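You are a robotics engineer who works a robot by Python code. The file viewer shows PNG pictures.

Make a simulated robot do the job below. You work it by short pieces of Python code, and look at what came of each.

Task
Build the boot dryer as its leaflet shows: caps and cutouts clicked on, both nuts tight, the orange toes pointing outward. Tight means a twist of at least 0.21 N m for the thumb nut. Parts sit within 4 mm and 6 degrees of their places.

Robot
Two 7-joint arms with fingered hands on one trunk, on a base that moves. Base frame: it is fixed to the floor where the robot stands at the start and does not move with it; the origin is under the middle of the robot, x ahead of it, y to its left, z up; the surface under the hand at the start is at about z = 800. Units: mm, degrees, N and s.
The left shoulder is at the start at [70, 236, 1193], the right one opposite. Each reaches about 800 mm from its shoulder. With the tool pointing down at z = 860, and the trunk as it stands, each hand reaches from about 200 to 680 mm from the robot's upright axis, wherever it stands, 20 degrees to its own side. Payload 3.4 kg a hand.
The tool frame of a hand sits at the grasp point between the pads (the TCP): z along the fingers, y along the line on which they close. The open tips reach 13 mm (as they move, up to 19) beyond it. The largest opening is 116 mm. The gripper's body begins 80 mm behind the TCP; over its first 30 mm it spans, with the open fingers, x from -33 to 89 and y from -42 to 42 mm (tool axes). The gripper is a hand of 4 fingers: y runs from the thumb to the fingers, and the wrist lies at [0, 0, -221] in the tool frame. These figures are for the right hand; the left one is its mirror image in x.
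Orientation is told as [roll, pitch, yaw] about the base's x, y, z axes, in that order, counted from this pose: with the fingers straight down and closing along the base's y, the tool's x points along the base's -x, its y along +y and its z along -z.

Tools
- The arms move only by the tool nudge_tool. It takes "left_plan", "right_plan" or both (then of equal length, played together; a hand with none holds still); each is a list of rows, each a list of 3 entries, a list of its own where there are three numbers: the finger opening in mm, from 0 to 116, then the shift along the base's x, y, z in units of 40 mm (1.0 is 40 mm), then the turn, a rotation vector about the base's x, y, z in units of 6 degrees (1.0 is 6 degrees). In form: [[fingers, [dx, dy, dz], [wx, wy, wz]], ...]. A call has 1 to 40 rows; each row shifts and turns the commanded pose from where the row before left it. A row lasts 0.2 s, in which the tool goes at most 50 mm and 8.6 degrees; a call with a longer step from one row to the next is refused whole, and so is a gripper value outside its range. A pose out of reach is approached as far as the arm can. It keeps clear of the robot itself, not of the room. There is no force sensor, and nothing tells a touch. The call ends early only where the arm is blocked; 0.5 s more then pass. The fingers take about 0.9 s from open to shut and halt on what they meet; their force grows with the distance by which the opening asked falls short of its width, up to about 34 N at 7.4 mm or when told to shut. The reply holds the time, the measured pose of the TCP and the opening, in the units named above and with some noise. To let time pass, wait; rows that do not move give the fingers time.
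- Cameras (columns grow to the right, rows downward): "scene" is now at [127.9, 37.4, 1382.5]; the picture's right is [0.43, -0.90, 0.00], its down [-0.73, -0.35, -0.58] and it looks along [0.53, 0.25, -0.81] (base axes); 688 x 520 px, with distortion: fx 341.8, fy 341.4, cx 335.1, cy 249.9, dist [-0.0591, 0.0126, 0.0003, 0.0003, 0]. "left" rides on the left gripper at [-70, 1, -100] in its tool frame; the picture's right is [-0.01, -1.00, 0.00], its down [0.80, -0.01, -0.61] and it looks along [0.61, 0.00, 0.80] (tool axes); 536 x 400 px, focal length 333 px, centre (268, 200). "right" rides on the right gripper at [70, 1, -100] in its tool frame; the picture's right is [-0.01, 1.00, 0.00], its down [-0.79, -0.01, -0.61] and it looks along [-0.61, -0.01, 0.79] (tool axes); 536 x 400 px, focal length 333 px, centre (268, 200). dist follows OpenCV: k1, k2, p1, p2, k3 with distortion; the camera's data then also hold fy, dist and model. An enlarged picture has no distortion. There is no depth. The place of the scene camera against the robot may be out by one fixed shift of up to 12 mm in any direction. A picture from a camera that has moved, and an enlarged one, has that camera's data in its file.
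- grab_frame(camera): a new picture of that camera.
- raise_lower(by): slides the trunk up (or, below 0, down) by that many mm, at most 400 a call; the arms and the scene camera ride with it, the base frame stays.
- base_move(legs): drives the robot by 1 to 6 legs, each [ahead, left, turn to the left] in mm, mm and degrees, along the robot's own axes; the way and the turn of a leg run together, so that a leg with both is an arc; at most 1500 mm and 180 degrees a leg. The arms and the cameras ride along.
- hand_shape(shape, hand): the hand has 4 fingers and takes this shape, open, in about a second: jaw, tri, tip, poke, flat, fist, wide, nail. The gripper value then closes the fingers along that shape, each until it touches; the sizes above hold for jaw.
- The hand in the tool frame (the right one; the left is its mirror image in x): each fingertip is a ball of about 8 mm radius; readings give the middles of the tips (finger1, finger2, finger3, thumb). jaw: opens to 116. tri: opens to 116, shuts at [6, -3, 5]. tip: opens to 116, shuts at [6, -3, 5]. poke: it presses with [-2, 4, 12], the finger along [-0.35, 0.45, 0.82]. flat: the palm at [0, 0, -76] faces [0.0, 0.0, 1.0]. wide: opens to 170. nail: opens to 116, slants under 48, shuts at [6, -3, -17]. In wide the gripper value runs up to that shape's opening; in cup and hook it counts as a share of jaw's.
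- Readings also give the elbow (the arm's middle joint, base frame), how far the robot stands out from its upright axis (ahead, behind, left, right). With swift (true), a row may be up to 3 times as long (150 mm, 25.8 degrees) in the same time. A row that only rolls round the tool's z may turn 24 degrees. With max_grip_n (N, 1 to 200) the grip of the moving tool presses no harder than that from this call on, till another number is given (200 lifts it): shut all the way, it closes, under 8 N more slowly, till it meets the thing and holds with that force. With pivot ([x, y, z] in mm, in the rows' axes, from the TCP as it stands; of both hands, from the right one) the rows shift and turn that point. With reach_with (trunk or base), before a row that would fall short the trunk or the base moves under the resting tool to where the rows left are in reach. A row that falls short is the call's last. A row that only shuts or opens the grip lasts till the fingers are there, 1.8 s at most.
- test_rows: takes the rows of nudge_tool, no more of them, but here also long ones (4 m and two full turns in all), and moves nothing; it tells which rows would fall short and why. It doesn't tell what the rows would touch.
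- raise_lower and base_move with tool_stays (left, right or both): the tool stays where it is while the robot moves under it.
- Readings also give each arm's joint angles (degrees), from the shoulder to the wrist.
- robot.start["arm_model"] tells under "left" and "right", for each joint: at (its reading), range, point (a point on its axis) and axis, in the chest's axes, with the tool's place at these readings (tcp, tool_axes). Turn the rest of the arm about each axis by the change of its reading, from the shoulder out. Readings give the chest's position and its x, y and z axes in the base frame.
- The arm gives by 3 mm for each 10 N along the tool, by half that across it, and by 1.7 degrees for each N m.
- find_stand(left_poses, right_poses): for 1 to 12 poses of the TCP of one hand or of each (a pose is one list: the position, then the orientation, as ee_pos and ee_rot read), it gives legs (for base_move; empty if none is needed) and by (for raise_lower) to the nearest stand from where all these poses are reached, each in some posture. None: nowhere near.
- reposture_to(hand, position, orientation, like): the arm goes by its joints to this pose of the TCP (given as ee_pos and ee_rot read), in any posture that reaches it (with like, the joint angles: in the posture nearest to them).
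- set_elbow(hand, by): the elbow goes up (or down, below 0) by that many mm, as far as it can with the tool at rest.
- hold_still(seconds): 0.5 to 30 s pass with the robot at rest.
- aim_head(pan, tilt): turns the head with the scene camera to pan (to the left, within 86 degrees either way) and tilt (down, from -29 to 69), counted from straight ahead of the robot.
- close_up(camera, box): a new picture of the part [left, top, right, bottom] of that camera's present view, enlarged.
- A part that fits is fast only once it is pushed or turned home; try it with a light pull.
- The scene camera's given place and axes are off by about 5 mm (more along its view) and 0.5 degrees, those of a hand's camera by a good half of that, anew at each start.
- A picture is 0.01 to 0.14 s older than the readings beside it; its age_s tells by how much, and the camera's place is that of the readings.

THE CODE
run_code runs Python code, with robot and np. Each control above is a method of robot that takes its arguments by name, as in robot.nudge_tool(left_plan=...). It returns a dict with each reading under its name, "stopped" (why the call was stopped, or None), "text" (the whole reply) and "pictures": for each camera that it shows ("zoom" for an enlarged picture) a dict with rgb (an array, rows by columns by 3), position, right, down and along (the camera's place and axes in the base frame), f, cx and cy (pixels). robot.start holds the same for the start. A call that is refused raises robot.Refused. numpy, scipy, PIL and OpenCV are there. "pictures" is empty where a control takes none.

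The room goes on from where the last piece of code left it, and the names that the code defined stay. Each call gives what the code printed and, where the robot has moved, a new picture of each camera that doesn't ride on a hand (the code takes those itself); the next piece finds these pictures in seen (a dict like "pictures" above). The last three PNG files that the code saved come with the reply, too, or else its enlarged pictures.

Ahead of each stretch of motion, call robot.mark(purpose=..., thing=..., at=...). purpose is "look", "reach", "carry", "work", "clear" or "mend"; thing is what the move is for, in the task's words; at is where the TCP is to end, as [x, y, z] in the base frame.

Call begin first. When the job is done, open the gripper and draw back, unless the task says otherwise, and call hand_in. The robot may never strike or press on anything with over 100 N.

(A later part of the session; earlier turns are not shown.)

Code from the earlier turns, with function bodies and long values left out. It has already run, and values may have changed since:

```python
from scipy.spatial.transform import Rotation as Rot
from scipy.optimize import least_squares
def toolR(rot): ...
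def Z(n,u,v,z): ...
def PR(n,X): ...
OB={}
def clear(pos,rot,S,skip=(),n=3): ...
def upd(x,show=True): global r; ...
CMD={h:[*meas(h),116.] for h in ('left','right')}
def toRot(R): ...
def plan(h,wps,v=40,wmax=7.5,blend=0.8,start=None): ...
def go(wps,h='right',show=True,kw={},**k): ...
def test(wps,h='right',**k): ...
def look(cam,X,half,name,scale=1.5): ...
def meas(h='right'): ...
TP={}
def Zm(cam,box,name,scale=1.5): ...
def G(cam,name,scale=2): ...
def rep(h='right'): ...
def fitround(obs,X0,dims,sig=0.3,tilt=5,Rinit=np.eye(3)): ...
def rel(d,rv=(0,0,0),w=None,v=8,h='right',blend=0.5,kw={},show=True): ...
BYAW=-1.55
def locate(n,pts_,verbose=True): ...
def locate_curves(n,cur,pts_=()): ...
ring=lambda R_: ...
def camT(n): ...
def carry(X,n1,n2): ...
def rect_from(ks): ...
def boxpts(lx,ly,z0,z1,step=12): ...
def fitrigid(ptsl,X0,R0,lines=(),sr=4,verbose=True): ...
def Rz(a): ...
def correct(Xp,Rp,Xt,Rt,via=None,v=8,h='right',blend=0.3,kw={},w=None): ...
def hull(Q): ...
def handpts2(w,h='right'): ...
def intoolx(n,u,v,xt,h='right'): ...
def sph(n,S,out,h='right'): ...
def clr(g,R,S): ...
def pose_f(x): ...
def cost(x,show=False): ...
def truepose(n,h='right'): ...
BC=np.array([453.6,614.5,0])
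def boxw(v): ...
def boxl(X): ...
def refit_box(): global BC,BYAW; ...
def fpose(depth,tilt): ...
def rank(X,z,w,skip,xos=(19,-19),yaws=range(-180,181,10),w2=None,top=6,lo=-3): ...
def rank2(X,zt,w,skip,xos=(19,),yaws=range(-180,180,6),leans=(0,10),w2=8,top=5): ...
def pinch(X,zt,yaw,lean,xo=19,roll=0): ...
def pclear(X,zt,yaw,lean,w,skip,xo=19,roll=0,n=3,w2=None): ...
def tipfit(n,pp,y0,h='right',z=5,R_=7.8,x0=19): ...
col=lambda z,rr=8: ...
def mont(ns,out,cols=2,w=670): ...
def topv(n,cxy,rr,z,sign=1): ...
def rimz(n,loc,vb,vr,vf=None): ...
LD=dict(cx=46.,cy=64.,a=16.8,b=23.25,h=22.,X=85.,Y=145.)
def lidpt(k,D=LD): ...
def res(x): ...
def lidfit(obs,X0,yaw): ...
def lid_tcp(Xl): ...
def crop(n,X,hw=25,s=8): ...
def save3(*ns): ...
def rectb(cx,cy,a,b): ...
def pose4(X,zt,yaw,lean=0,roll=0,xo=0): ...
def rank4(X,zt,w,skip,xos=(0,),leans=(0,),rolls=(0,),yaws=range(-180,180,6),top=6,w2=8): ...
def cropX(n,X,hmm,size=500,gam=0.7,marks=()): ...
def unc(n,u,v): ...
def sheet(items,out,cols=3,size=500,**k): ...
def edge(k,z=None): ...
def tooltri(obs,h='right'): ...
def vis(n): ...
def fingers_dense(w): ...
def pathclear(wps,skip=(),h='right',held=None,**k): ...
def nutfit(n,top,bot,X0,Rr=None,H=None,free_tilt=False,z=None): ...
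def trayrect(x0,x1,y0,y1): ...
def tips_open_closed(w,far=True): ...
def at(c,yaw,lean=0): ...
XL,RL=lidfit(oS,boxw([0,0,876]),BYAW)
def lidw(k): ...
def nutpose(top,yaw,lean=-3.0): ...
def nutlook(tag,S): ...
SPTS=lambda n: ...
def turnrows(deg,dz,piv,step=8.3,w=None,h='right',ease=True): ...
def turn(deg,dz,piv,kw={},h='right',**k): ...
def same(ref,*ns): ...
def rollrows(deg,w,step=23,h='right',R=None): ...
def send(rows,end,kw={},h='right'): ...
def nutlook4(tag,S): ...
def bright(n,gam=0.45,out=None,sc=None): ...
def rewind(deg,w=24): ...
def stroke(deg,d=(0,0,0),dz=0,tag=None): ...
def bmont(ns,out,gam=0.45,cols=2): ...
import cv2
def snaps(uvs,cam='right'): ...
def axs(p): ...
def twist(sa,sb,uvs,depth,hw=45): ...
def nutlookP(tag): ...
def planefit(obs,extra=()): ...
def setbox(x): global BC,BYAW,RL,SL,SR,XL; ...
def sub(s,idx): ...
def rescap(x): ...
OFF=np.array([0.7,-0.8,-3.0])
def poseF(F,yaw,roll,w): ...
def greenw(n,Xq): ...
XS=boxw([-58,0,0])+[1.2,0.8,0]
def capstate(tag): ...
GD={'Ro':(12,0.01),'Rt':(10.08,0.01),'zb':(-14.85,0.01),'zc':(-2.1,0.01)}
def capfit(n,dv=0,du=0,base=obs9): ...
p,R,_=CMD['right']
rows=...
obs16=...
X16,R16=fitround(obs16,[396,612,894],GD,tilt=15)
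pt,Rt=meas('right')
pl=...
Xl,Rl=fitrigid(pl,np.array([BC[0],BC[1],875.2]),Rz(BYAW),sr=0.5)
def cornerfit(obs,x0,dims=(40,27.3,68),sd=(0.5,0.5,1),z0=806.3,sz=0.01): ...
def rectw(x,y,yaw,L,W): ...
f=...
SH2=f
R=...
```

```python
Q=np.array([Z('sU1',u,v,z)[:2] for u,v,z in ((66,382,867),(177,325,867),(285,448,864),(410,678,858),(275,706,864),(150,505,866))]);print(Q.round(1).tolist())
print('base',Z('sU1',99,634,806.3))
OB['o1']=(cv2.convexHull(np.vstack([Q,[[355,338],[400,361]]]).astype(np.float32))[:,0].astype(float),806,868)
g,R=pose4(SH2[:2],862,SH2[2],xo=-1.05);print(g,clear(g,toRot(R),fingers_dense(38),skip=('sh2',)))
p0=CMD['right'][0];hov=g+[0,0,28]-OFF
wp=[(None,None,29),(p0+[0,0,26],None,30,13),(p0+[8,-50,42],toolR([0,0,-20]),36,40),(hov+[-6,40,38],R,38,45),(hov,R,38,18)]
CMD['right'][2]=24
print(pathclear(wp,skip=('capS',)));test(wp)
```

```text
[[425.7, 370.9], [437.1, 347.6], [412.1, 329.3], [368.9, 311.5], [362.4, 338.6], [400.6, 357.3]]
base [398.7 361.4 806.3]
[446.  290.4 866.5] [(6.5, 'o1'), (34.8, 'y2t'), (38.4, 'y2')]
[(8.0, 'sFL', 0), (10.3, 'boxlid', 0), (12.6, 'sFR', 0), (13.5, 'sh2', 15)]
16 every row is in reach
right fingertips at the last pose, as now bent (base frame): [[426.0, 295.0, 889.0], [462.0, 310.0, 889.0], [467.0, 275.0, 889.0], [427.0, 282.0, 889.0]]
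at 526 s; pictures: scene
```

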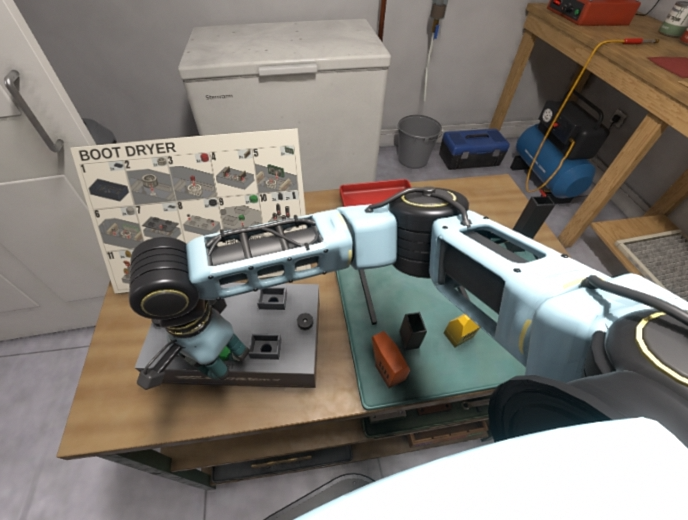

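```python
def release_go(w,wps,h='right',**k):
    CMD[h][2]=w;rows,end,_=plan(h,wps,**k);rows=[[float(w),[0,0,0],[0,0,0]]]+rows
    for i in range(0,len(rows),40):
        x=robot.nudge_tool(**{h+'_plan':rows[i:i+40]},max_grip_n=200);upd(x,False)
        if x['stopped'] or 'short' in x['text']: break
    CMD[h]=end;rep(h);print('  err',meas(h)[0]-end[0],'rows',len(rows))
robot.mark(purpose='reach',thing='short tube',at=[float(x) for x in g])
release_go(29,wp[1:])
G('right','t1');look('right',[447,290,870],45,'t1z');bright('t1z',0.6)
look('scene',[453,609,885],170,'sB5')
```

```text
t 530.6 right [446.2 287.7 893.9] [0.1, 0.55, 7.03] w 36.0 q [57, 90, -81, 137, 72, -74, -22] stopped None ["right joints allow a turn about the tool's z of: [190.0, -150.0]"]
  err [ 0.9 -3.6 -3.6] rows 17
at 531 s; pictures: scene, t1.png, t1z.png, sB5.png
```

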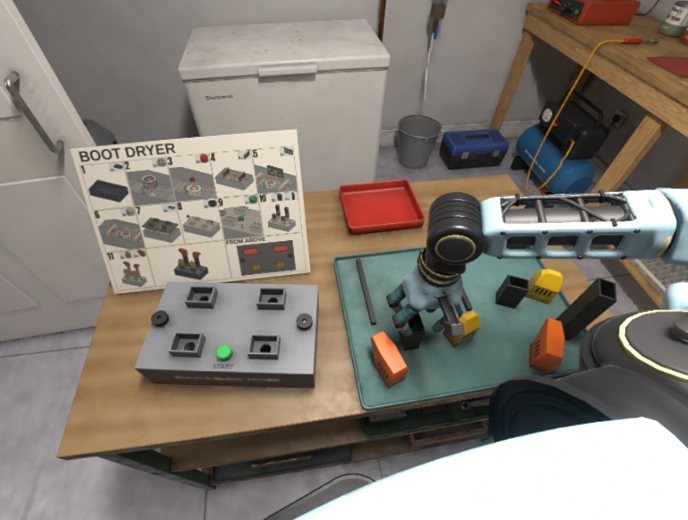

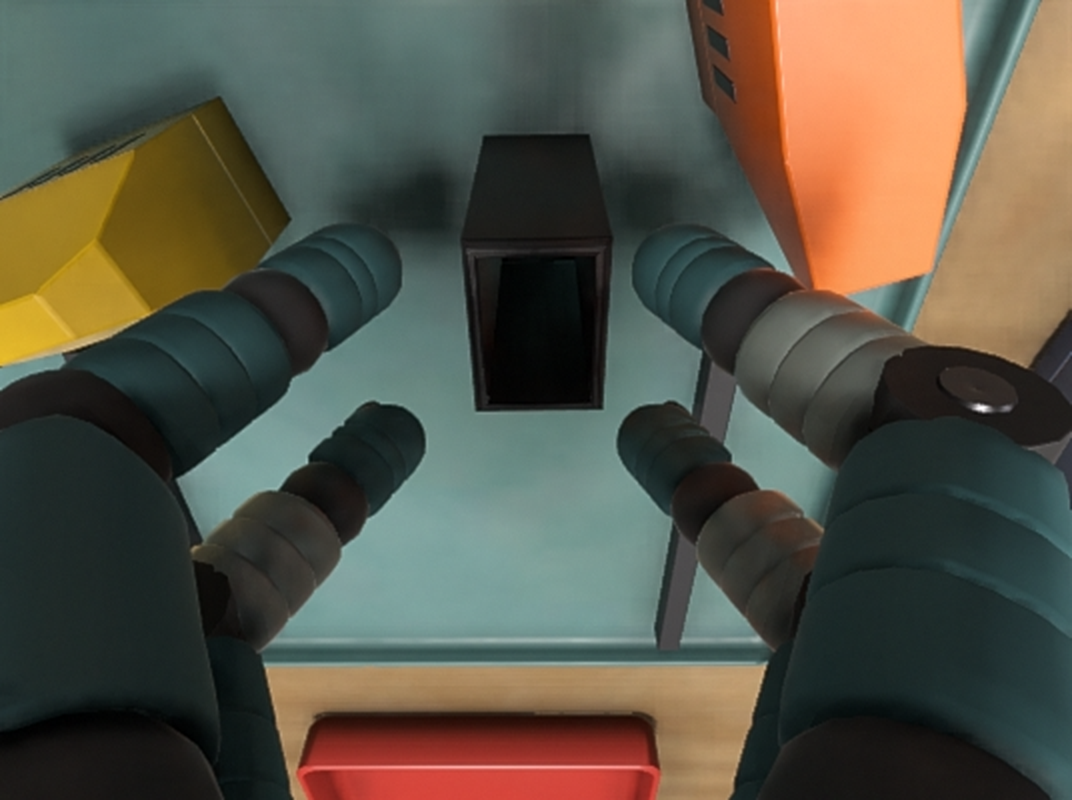

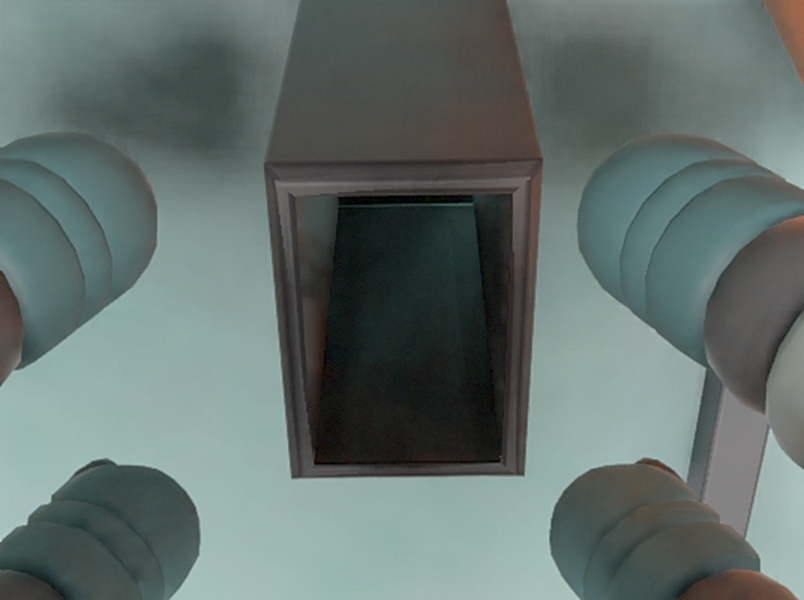

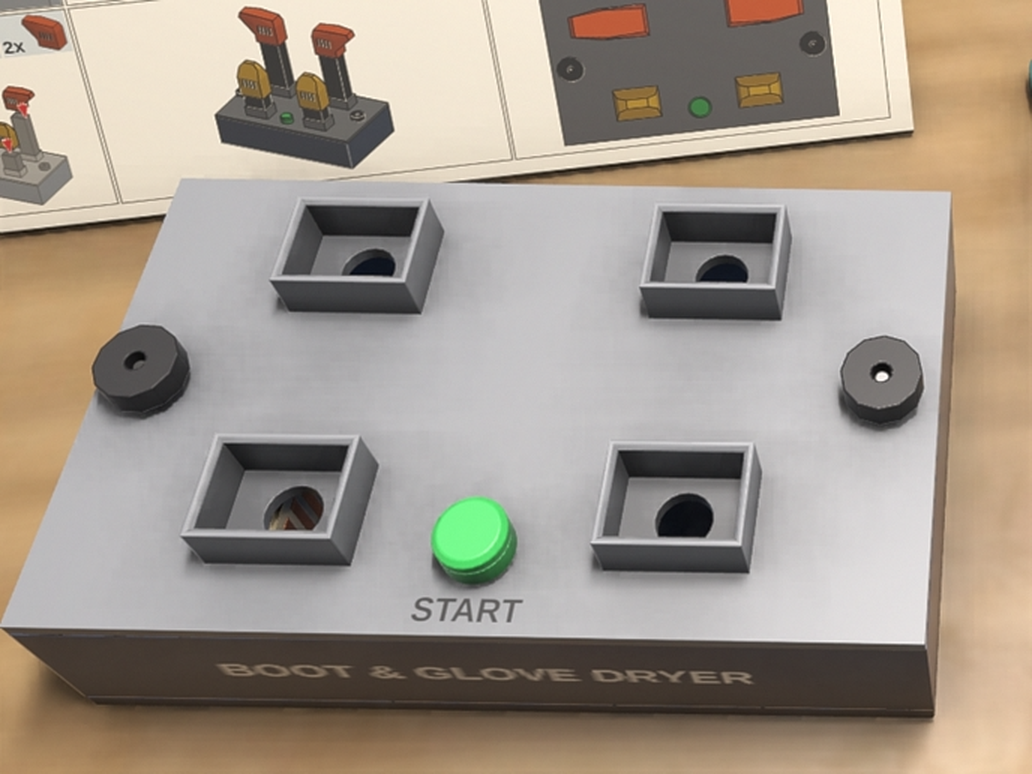

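```python
f=cornerfit([('t1z',-1,-1,1,(264,162)),('t1z',-1,1,1,(543,158)),('t1z',1,1,1,(525,476)),('t1z',1,-1,1,(291,478)),('t1',-1,-1,0,(483,135)),('t1',-1,1,0,(589,134))],[447,290,8],dims=(40,27.5,67.7),sd=(0.1,0.3,0.5),sz=5)
pt,Rt=meas('right');print('top in tool',Rt.T@(np.array([f[0],f[1],f[6]+f[5]])-pt),'yaw diff',f[2]-toRot(Rt)[2]);F1=f
Zm('scene',[255,185,315,240],'lf10',1.2);Zm('scene',[108,235,225,300],'lf11',1.2)
look('scene',[480,10,860],140,'sU2');bright('sU2',0.6)
```

```text
[447.86, 290.56, 7.57, 39.98, 27.82, 67.72, 807.71] [0, 0, 0, 0, -1, 0, 0, 1, 0, 0, 0, 0]
top in tool [-2.2  2.6 18.5] yaw diff 0.540639717654904
at 531 s; pictures: lf10.png, lf11.png, sU2.png
```

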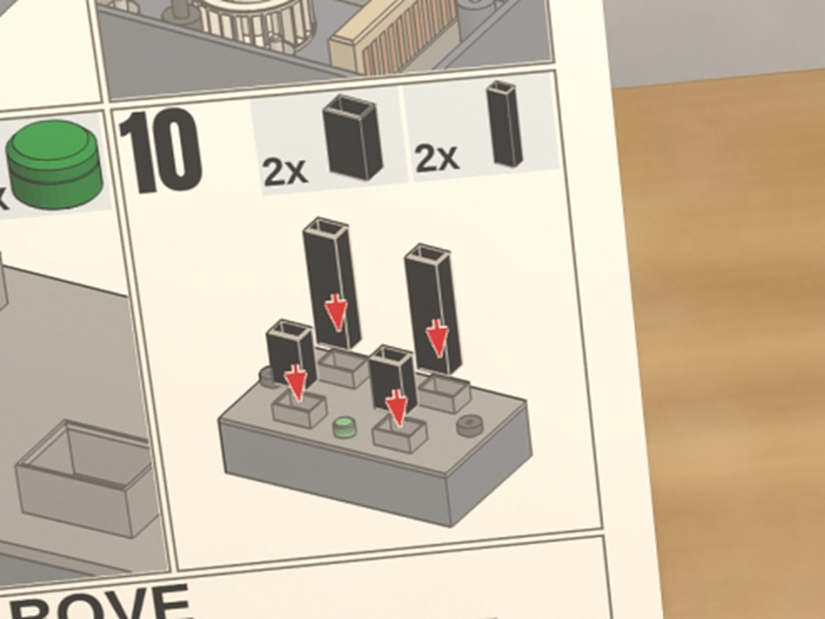

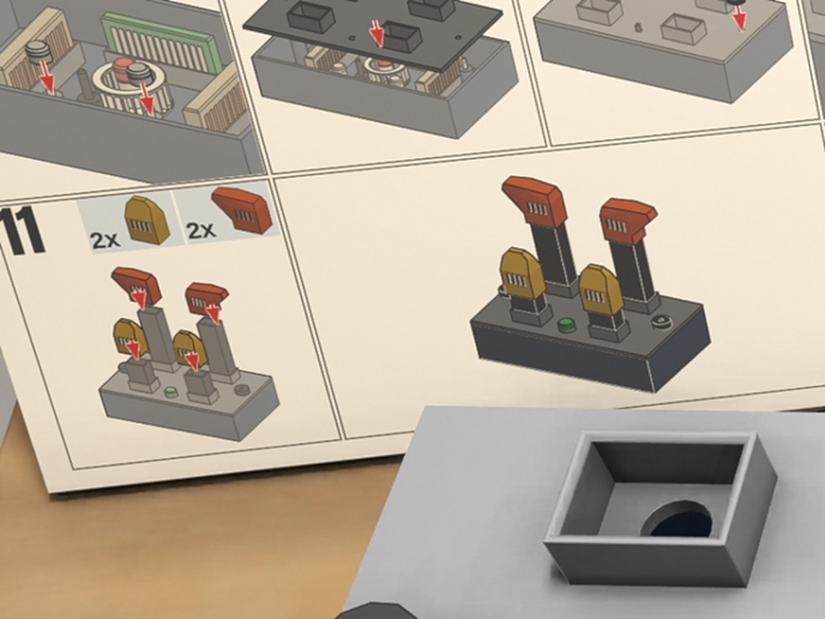

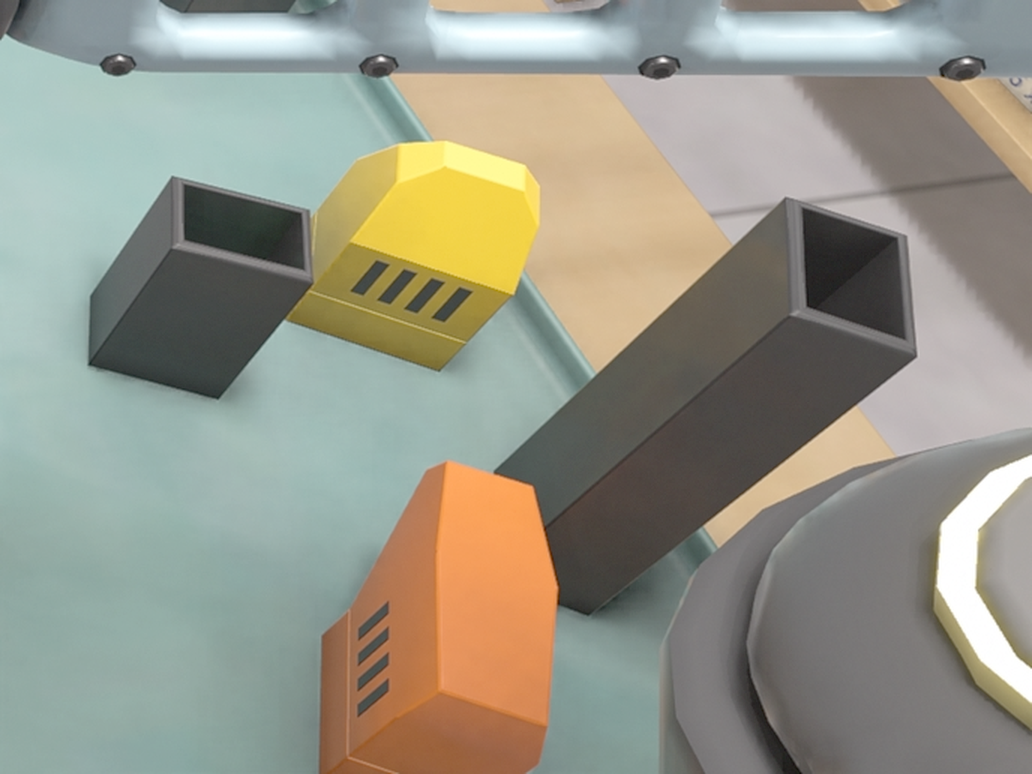

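```python
SH1=cornerfit([('sU2',1,-1,1,(174,177)),('sU2',-1,-1,1,(310,209)),('sU2',-1,1,1,(312,283)),('sU2',1,1,1,(173,249)),('sU2',1,1,0,(89,364)),('sU2',-1,1,0,(219,399)),('sU2',1,-1,0,(90,298))],[530,68,70],dims=(40,27.8,67.7),sd=(0.3,0.3,2))
T1=cornerfit([('sU2',1,1,1,(786,197)),('sU2',1,-1,1,(907,235)),('sU2',-1,-1,1,(917,357)),('sU2',-1,1,1,(793,316)),('sU2',-1,-1,0,(589,615)),('sU2',1,1,0,(496,471))],[460,-27,-26],dims=(40,27.8,148),sd=(0.3,0.3,3))
OB['sh1']=(rectw(*SH1[:3],40,27.8),806,875);OB['t1']=(rectw(*T1[:3],40,27.8),806,955)
p,R,_=CMD['right'];R2=Rz(0.55)@R
go([(p+R@[-1.15,3.5,8],R2,38,9),(p+R@[-1.15,3.5,26],R2,36,9)],blend=0.4)
pt,Rt=meas('right');look('right',pt+Rt@[-1,-1,0],45,'t2z');bright('t2z',0.6)
```

```text
[525.54, 71.4, 70.18, 39.72, 27.69, 67.53, 806.3] [-2, 0, 0, 1, 2, 0, 0, -1, 0, 2, 0, 0, 0, -2]
[454.14, -22.42, -27.31, 39.95, 27.54, 147.45, 806.3] [1, 0, 0, 0, 1, 0, -1, 0, 0, 0, -1, -1]
t 532.0 right [447.9 292.7 866.5] [0.07, 0.57, 7.57] w 34.9 q [54, 86, -83, 134, 68, -72, -21] stopped None ["right joints allow a turn about the tool's z of: [190.0, -150.0]"]
  err [ 1.9 -2.2 -5. ] rows 5
at 532 s; pictures: scene, t2z.png
```

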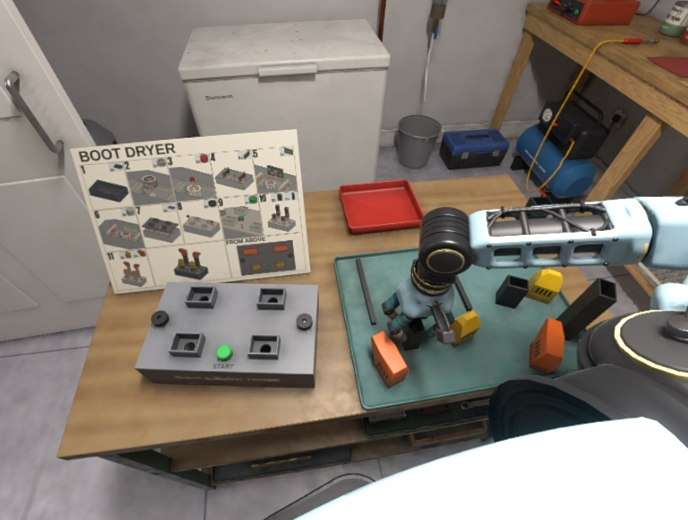

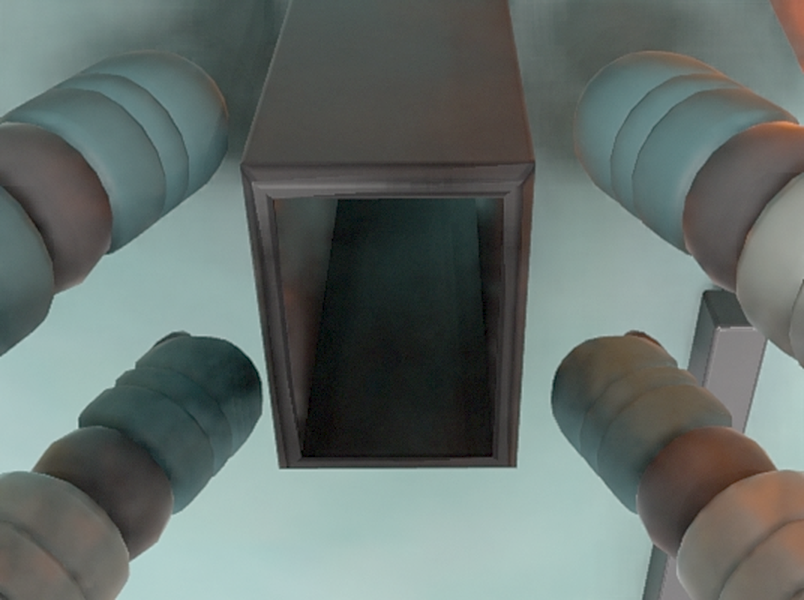

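```python
TW=13.9
def tubefit(n,c4,lines=(),extra=(),sr=1,H=67.7):
    """c4: near-left, near-right, far-right, far-left top corners in the hand picture"""
    pt,Rt=TP[n]['right'];R0=Rt@np.diag([-1,1,-1.])
    pl=[(n,a,uv) for a,uv in zip(([-20,-TW,0],[-20,TW,0],[20,TW,0],[20,-TW,0]),c4) if uv is not None]+list(extra)
    L=[(m,[-20,s*TW,0],[-20,s*TW,-H],pp) for m,s,pp in lines]
    X,Rr=fitrigid(pl,pt+Rt@[0,0,0],R0,lines=L,sr=sr)
    print('  top in tool',np.round(Rt.T@(X-pt),2).tolist(),'turn in tool',np.round(Rt.T@Rot.from_matrix(Rr@R0.T).as_rotvec(degrees=True),2).tolist());return X,Rr
X,Rr=tubefit('t2z',[(242,164),(536,162),(517,467),(278,467)],lines=[('t2z',-1,[(289,0)]),('t2z',1,[(508,0)])])
```

```text
pos [447.58, 290.91, 874.57] rot vs nominal [-0.08, 0.03, -0.11] sd [0.23, 0.1, 0.35, 0.23, 0.34, 0.24] res [-1, -1, 0, 0, -1, 0, 1, 1, 0, 0]
  top in tool [0.59, -1.69, -8.05] turn in tool [0.08, 0.04, 0.11]
at 532 s; pictures: none, as the robot has not moved
```

```python
def close_shift(dt,w1,n=15,extra=2):
    p,R,_=CMD['right'];d=R@np.array(dt,float)
    send([[float(w1),[float(x) for x in d/40],[0,0,0]],[float(w1-2),[0,0,0],[0,0,0]]]+[[0.,[0,0,0],[0,0,0]]]*extra,[p+d,R,0],kw={'max_grip_n':n})
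close_shift([1.6,-0.8,0],33)
pt,Rt=meas('right');look('right',pt+Rt@[-1,-1,0],45,'t3z');bright('t3z',0.6)
del OB['sh2']
ob=[('sB5','sFL_FL',181,534),('sB5','sFL_FR',332,537),('sB5','sFL_BR',361,435),('sB5','sFL_BL',214,434),('sB5','sFR_FL',590,542),('sB5','sFR_FR',744,545),('sB5','sFR_BR',754,444),('sB5','sFR_BL',609,441),('sB5','sBL_FL',270,278),('sB5','sBL_FR',404,280),('sB5','sBL_BR',430,200),('sB5','sBR_FL',640,285),('sB5','sBR_FR',777,287),('sB5','sBR_BR',786,205),('sB5','lidBL',181,179),('sB5','lidBR',951,193),('sB5','lidFR',925,644)]
bx=planefit(ob)
```

```text
t 534.4 right [445.9 290.9 866.9] [-0.01, 0.39, 7.49] w 24.8 q [54, 87, -83, 134, 68, -72, -21] stopped None ["right joints allow a turn about the tool's z of: [190.0, -150.0]"]
  err [ 1.4 -3.  -4.6] yaw err -0.98 [[19.0, 20.5, 4.0], [-19.4, 19.8, 4.1], [-18.3, -18.1, 3.8], [18.6, -18.7, 5.1]] ["right joints allow a turn about the tool's z of: [190.0, -150.0]"]
[455.4 610.3  -2.9] [0, 1, 0, 1, 0, 0, 3, -1, 0, 1, -3, 0, 0, -2, 1, -1, 0, 2, 1, 2, 0, -1, -1, 2, -2, 2, 0, 0, 2, -1, -1, -2, -1, 0]
at 534 s; pictures: scene, t3z.png
```

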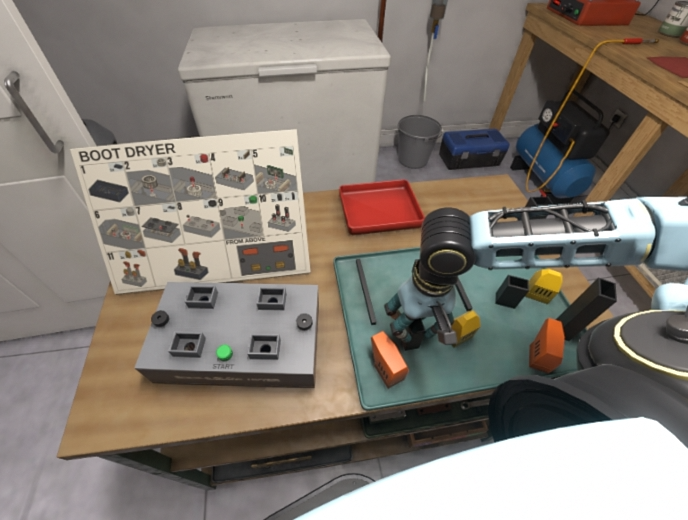

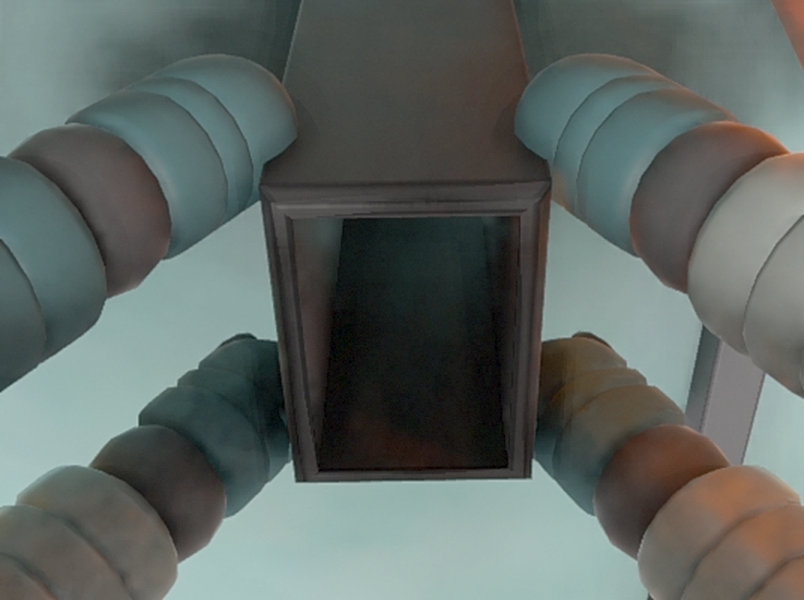

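```python
X,Rr=tubefit('t3z',[(259,186),(552,181),(532,478),(296,483)],lines=[('t3z',-1,[(302,0)]),('t3z',1,[(513,0)])])
pt,Rt=meas('right');HT=Rt.T@(X-pt);HR=Rt.T@Rr
setbox(np.array([454.6,610,-2.85]));OB.pop('pinS',None);OB['studL']=(rectw(*boxw([0,126,0])[:2],0,26,26),875,891)
def heldtube(H): 
    B=boxpts(40,27.8,-H,0);return np.column_stack([B[:,:3]@HR.T+HT,B[:,3]])
def tubepose(sx,sy,zbot,H,yaw):
    Rw=Rz(yaw);R=Rw@HR.T;X=boxw([46*sx,64*sy,0]);X[2]=zbot+H
    return X-R@HT-OFF,R
p0=CMD['right'][0]
for yaw in (87.15,-92.85):
    g,R=tubepose(-1,1,907,67.7,yaw)
    wp=[(p0+[0,0,40],None,None,16),(p0+[0,25,118],None,None,35),(g+[8,-70,22],R,None,45),(g,R,None,18)]
    print(yaw,g,pathclear(wp,held=heldtube(67.7)));test(wp)
```

```text
pos [447.26, 291.07, 875.41] rot vs nominal [-0.73, 0.19, 0.41] sd [0.23, 0.08, 0.33, 0.2, 0.32, 0.21] res [0, 0, 0, 0, 0, 1, 0, 0, 0, 0]
  top in tool [-1.31, 0.03, -8.49] turn in tool [0.7, 0.29, -0.4]
87.15 [411.  675.7 969.2] [(13.0, 'sFL', 22), (19.4, 'o1', 0), (27.2, 'capS', 19), (34.4, 'sFR', 13)]
23 every row is in reach
right fingertips at the last pose, as now bent (base frame): [[390.0, 657.0, 962.0], [393.0, 695.0, 962.0], [431.0, 692.0, 961.0], [429.0, 654.0, 961.0]]
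-92.85 [411.3 678.3 969.2] [(13.0, 'sFL', 25), (19.4, 'o1', 0), (27.2, 'capS', 22), (34.5, 'boxlid', 25)]
26 every row is in reach
right fingertips at the last pose, as now bent (base frame): [[433.0, 695.0, 961.0], [430.0, 657.0, 961.0], [392.0, 660.0, 960.0], [394.0, 698.0, 960.0]]
at 534 s; pictures: scene
```

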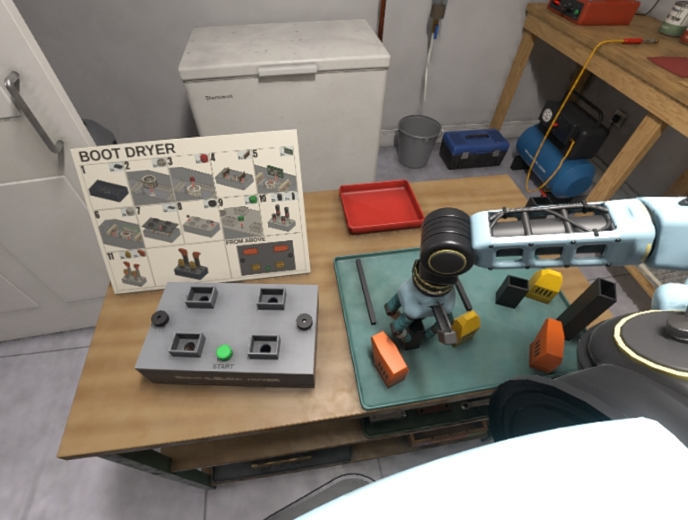

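```python
g,R=tubepose(-1,1,907,67.7,87.15)
wp=[(p0+[0,0,40],None,None,16),(p0+[0,25,116],Rz(10)@CMD['right'][1],None,35),(g+[8,-70,18],R,None,45),(g,R,None,18)]
robot.mark(purpose='carry',thing='short tube',at=[float(x) for x in g-[0,0,34]])
go(wp)
def socklook(tag,sx,sy,z=900,half=45):
    X=boxw([46*sx,64*sy,z]);G('right',tag);look('right',X,half,tag+'z');look('scene',X,55,'s'+tag);bright(tag+'z',0.55);bright('s'+tag,0.6)
socklook('t4',-1,1)
```

```text
t 540.0 right [413.6 673.9 966.3] [0.84, 0.24, 85.58] w 24.8 q [78, 4, -82, 82, 78, -95, -74] stopped None ["right joints allow a turn about the tool's z of: [250.0, -90.0]"]
  err [ 2.6 -1.8 -2.9] rows 22
at 540 s; pictures: scene, t4.png, t4z.png, st4.png
```

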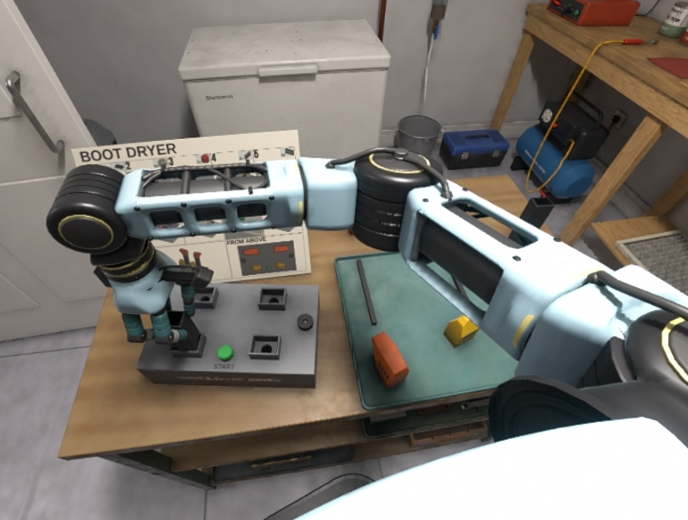

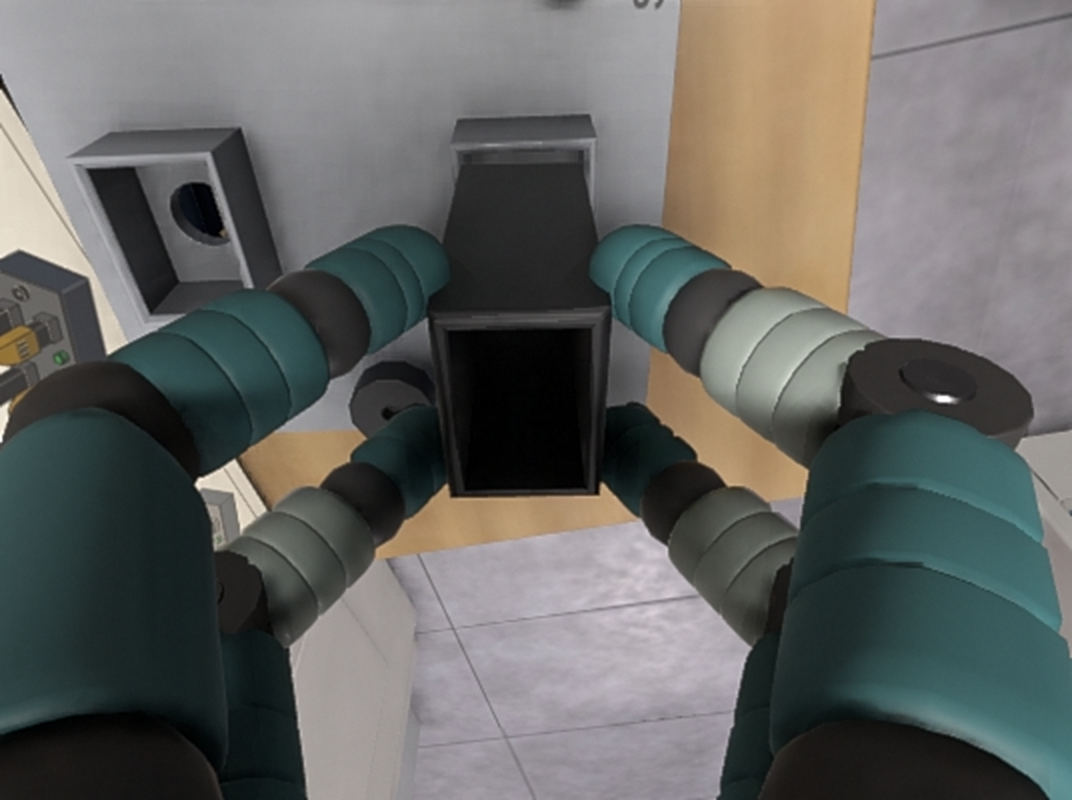

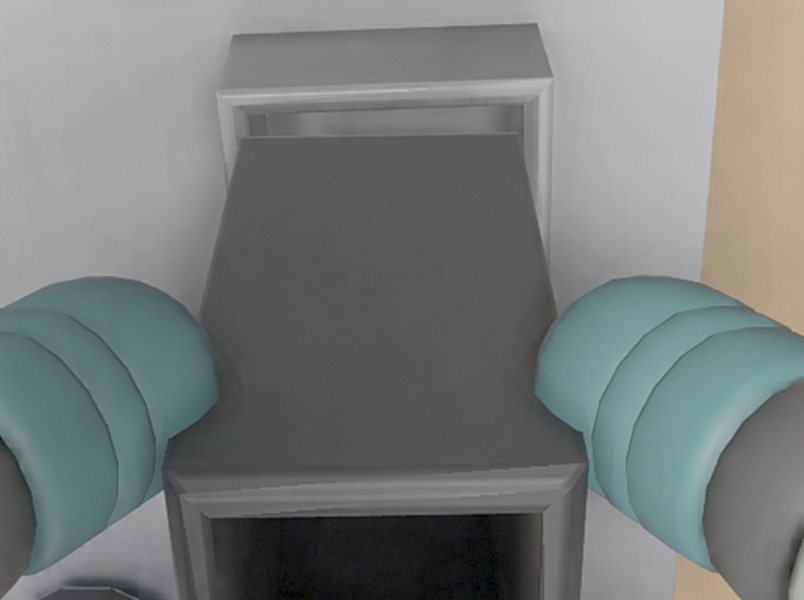

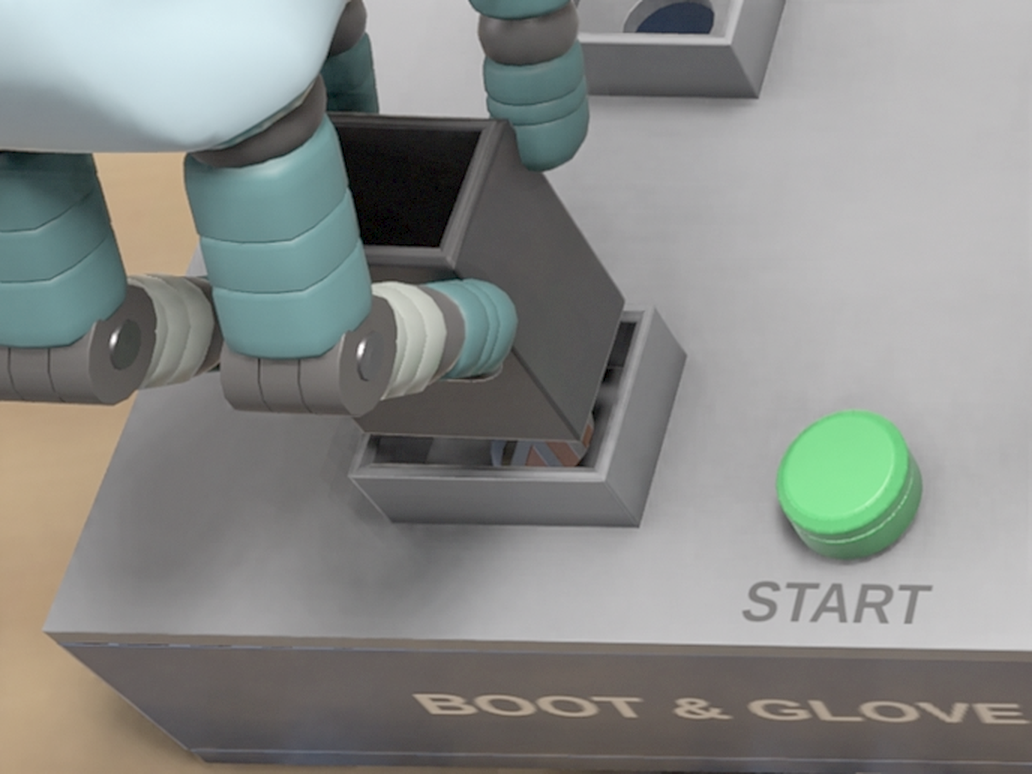

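```python
def loc(n,L): locate(n,[(m,lidw(k),u,v) for m,k,u,v in L])
def inlid(X,Rr,off,nom):
    """part point off in lid axes, and turn against the nominal heading"""
    return np.round(RL.T@(X+Rr@np.array(off,float)-XL),2).tolist(),np.round(RL.T@Rot.from_matrix(Rr@(RL@Rz(nom)).T).as_rotvec(degrees=True),2).tolist()
loc('t4',[('t4z','sFL_BR',218,90),('t4z','sFL_FR',553,77),('t4z','sFL_BR0',232,34),('t4z','sFL_FR0',537,22),('t4','sBL_BR',67,157),('t4','sBL_FR',214,152),('t4','sBL_BL',143,322),('t4','sBL_FR0',241,127),('t4','sBL_BR0',110,131)])
loc('st4',[('st4','sFL_FL',348,477),('st4','sFL_FR',607,481),('st4','sFL_BR',655,308),('st4','sFL_FL0',391,521),('st4','sFL_FR0',640,527),('st4','sFL_BR0',688,355),('st4','lidFL',45,632),('st4','sBL_FR',733,41),('st4','sBL_FR0',759,97)])
H=67.7
ph=[('t4z',[-20,-TW,0],(162,468)),('t4z',[-20,TW,0],(588,463)),('t4z',[-20,-TW,-H],(241,137)),('t4z',[-20,TW,-H],(518,133)),('t4',[20,-TW,0],(449,497)),('t4',[20,TW,0],(599,495))]
ps=[('st4',[-20,TW,-H],(579,440)),('st4',[-20,-TW,-H],(625,301)),('st4',[20,TW,-H],(363,432)),('st4',[-20,TW,0],(455,268)),('st4',[-20,-TW,0],(507,121))]
for pl in (ph,ph+ps):
    X,Rr=fitrigid(pl,boxw([-46,64,975]),RL@Rz(90),sr=3);print(inlid(X,Rr,[0,0,-H],90))
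```

```text
cam t4 [0.5, -1.18, 1.11, -0.03, 0.1, -0.02] res [0.2, -1.3, -0.4, -0.3, 2.0, -0.2, -1.4, 0.9, -0.0, -0.0, -1.7, -0.3, -0.3, 4.8, 1.5, -0.1, 1.3, 0.7]
cam st4 [0.03, 0.15, 0.54, -0.06, 0.02, -0.03] res [1.9, -0.9, -1.5, -0.2, 0.9, -3.0, 1.5, 1.5, 0.4, 0.0, 0.0, -0.4, -1.0, -0.5, -2.6, 4.5, -0.4, 2.1]
pos [413.29, 675.41, 972.96] rot vs nominal [-0.07, 0.26, -1.34] sd [0.09, 0.21, 0.39, 0.13, 0.12, 0.21] res [0, 0, -1, 0, 1, -1, -1, 0, 1, 1, 0, 1]
([-44.82, 63.19, 30.06], [-0.08, 0.25, -1.34])
pos [413.27, 675.63, 972.53] rot vs nominal [-0.05, 0.3, -1.3] sd [0.11, 0.17, 0.28, 0.11, 0.13, 0.21] res [2, 0, -1, -1, 2, 0, 0, 1, 1, 0, 0, 0, 2, 0, 1, -1, 0, 0, -3, -1, 0, -3]
([-44.9, 63.42, 29.63], [-0.07, 0.3, -1.3])
at 540 s; pictures: none, as the robot has not moved
```

```python
Xb=X+Rr@[0,0,-H]
correct(Xb,Rr,boxw([-46,64,875.2+8]),RL@Rz(90),via=17.5,v=6)
socklook('t5',-1,1)
```

```text
t 541.3 right [412.  675.4 943.6] [0.4, 0.36, 86.96] w 24.4 q [76, 4, -84, 82, 76, -93, -76] stopped None ["right joints allow a turn about the tool's z of: [260.0, -90.0]"]
  err [ 2.3 -1.  -4. ] rows 5
at 541 s; pictures: scene, t5.png, t5z.png, st5.png
```

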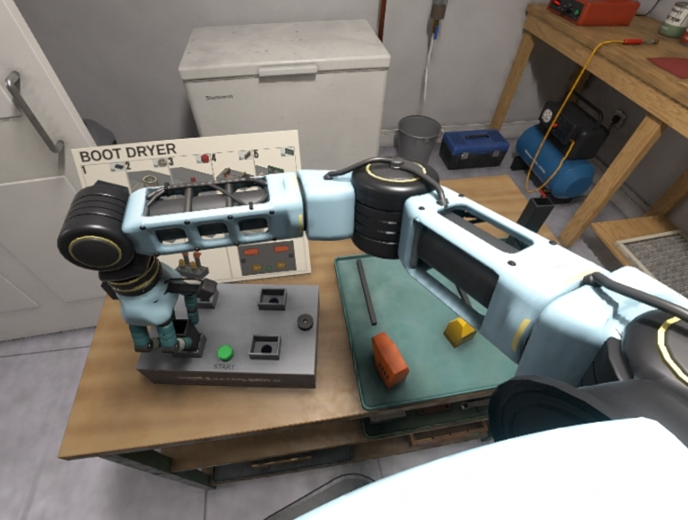

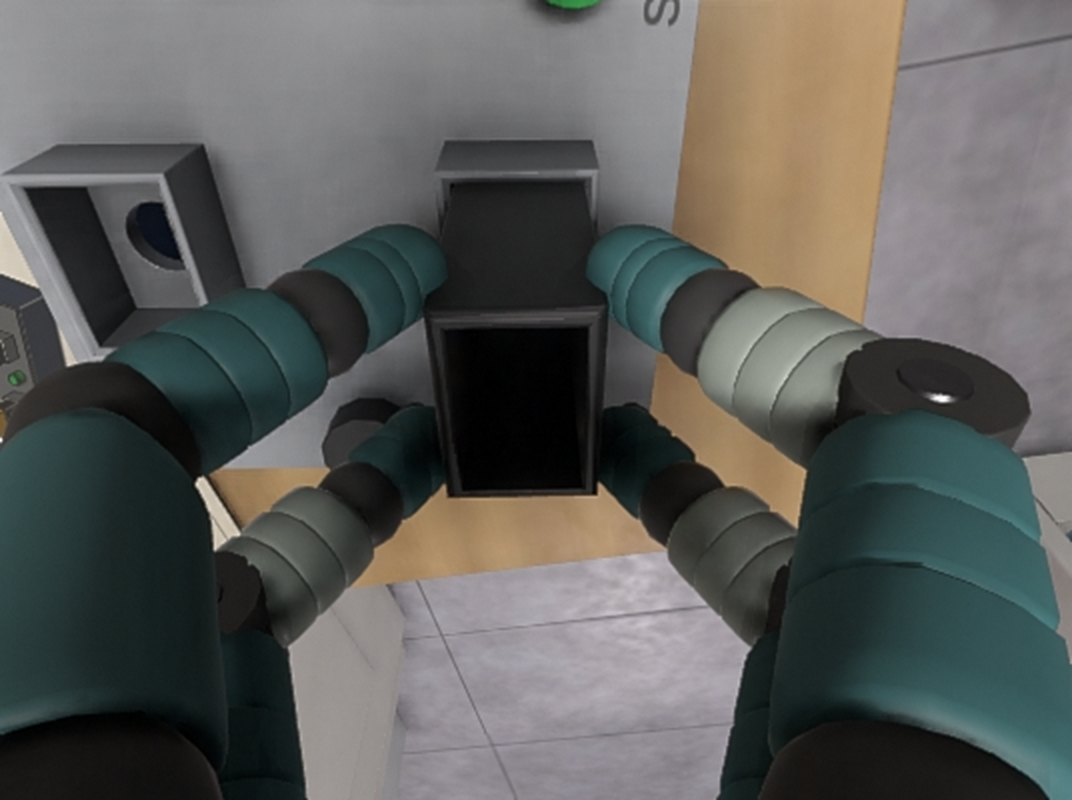

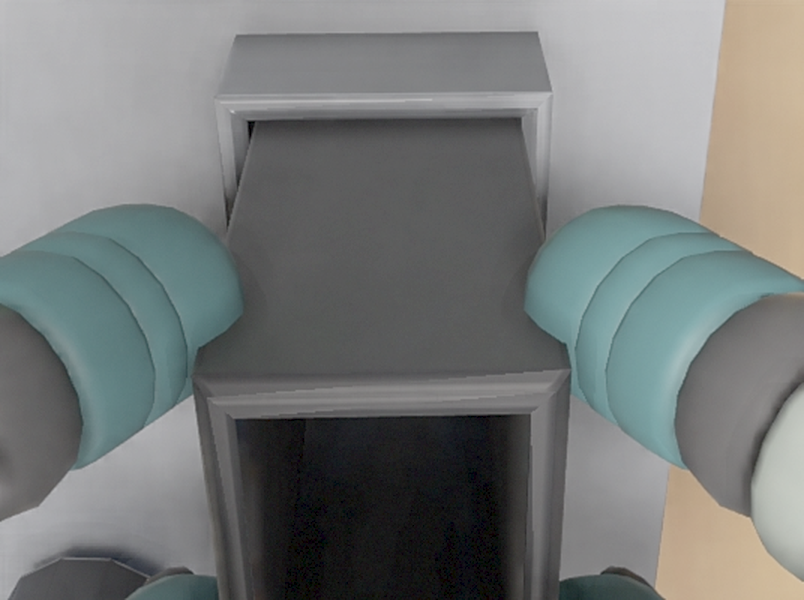

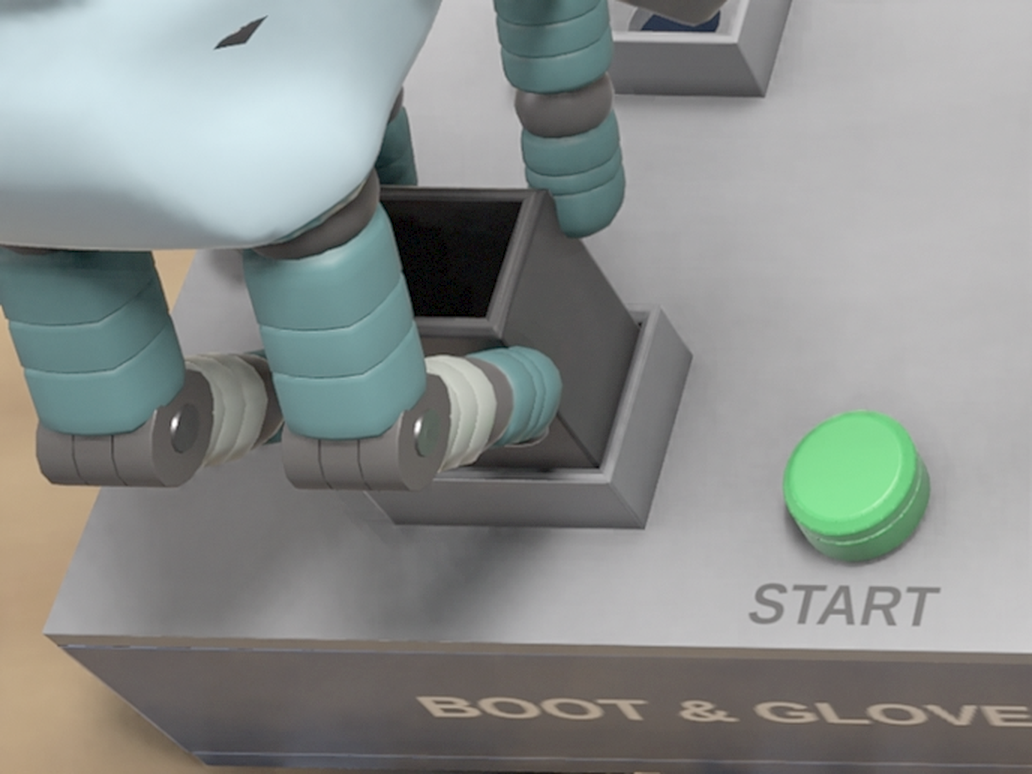

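```python
robot.mark(purpose='work',thing='short tube',at=[412,675.4,935.6])
rel([-1,0,-15],v=4,kw={'max_grip_n':30})
socklook('t6',-1,1)
```

```text
t 542.9 right [410.7 674.6 936.3] [0.24, -0.02, 86.91] w 24.5 q [75, 4, -84, 81, 75, -92, -76] stopped None ["right joints allow a turn about the tool's z of: [260.0, -90.0]"]
  err [ 2.1 -1.7  3.8] rows 6
at 543 s; pictures: scene, t6.png, t6z.png, st6.png
```

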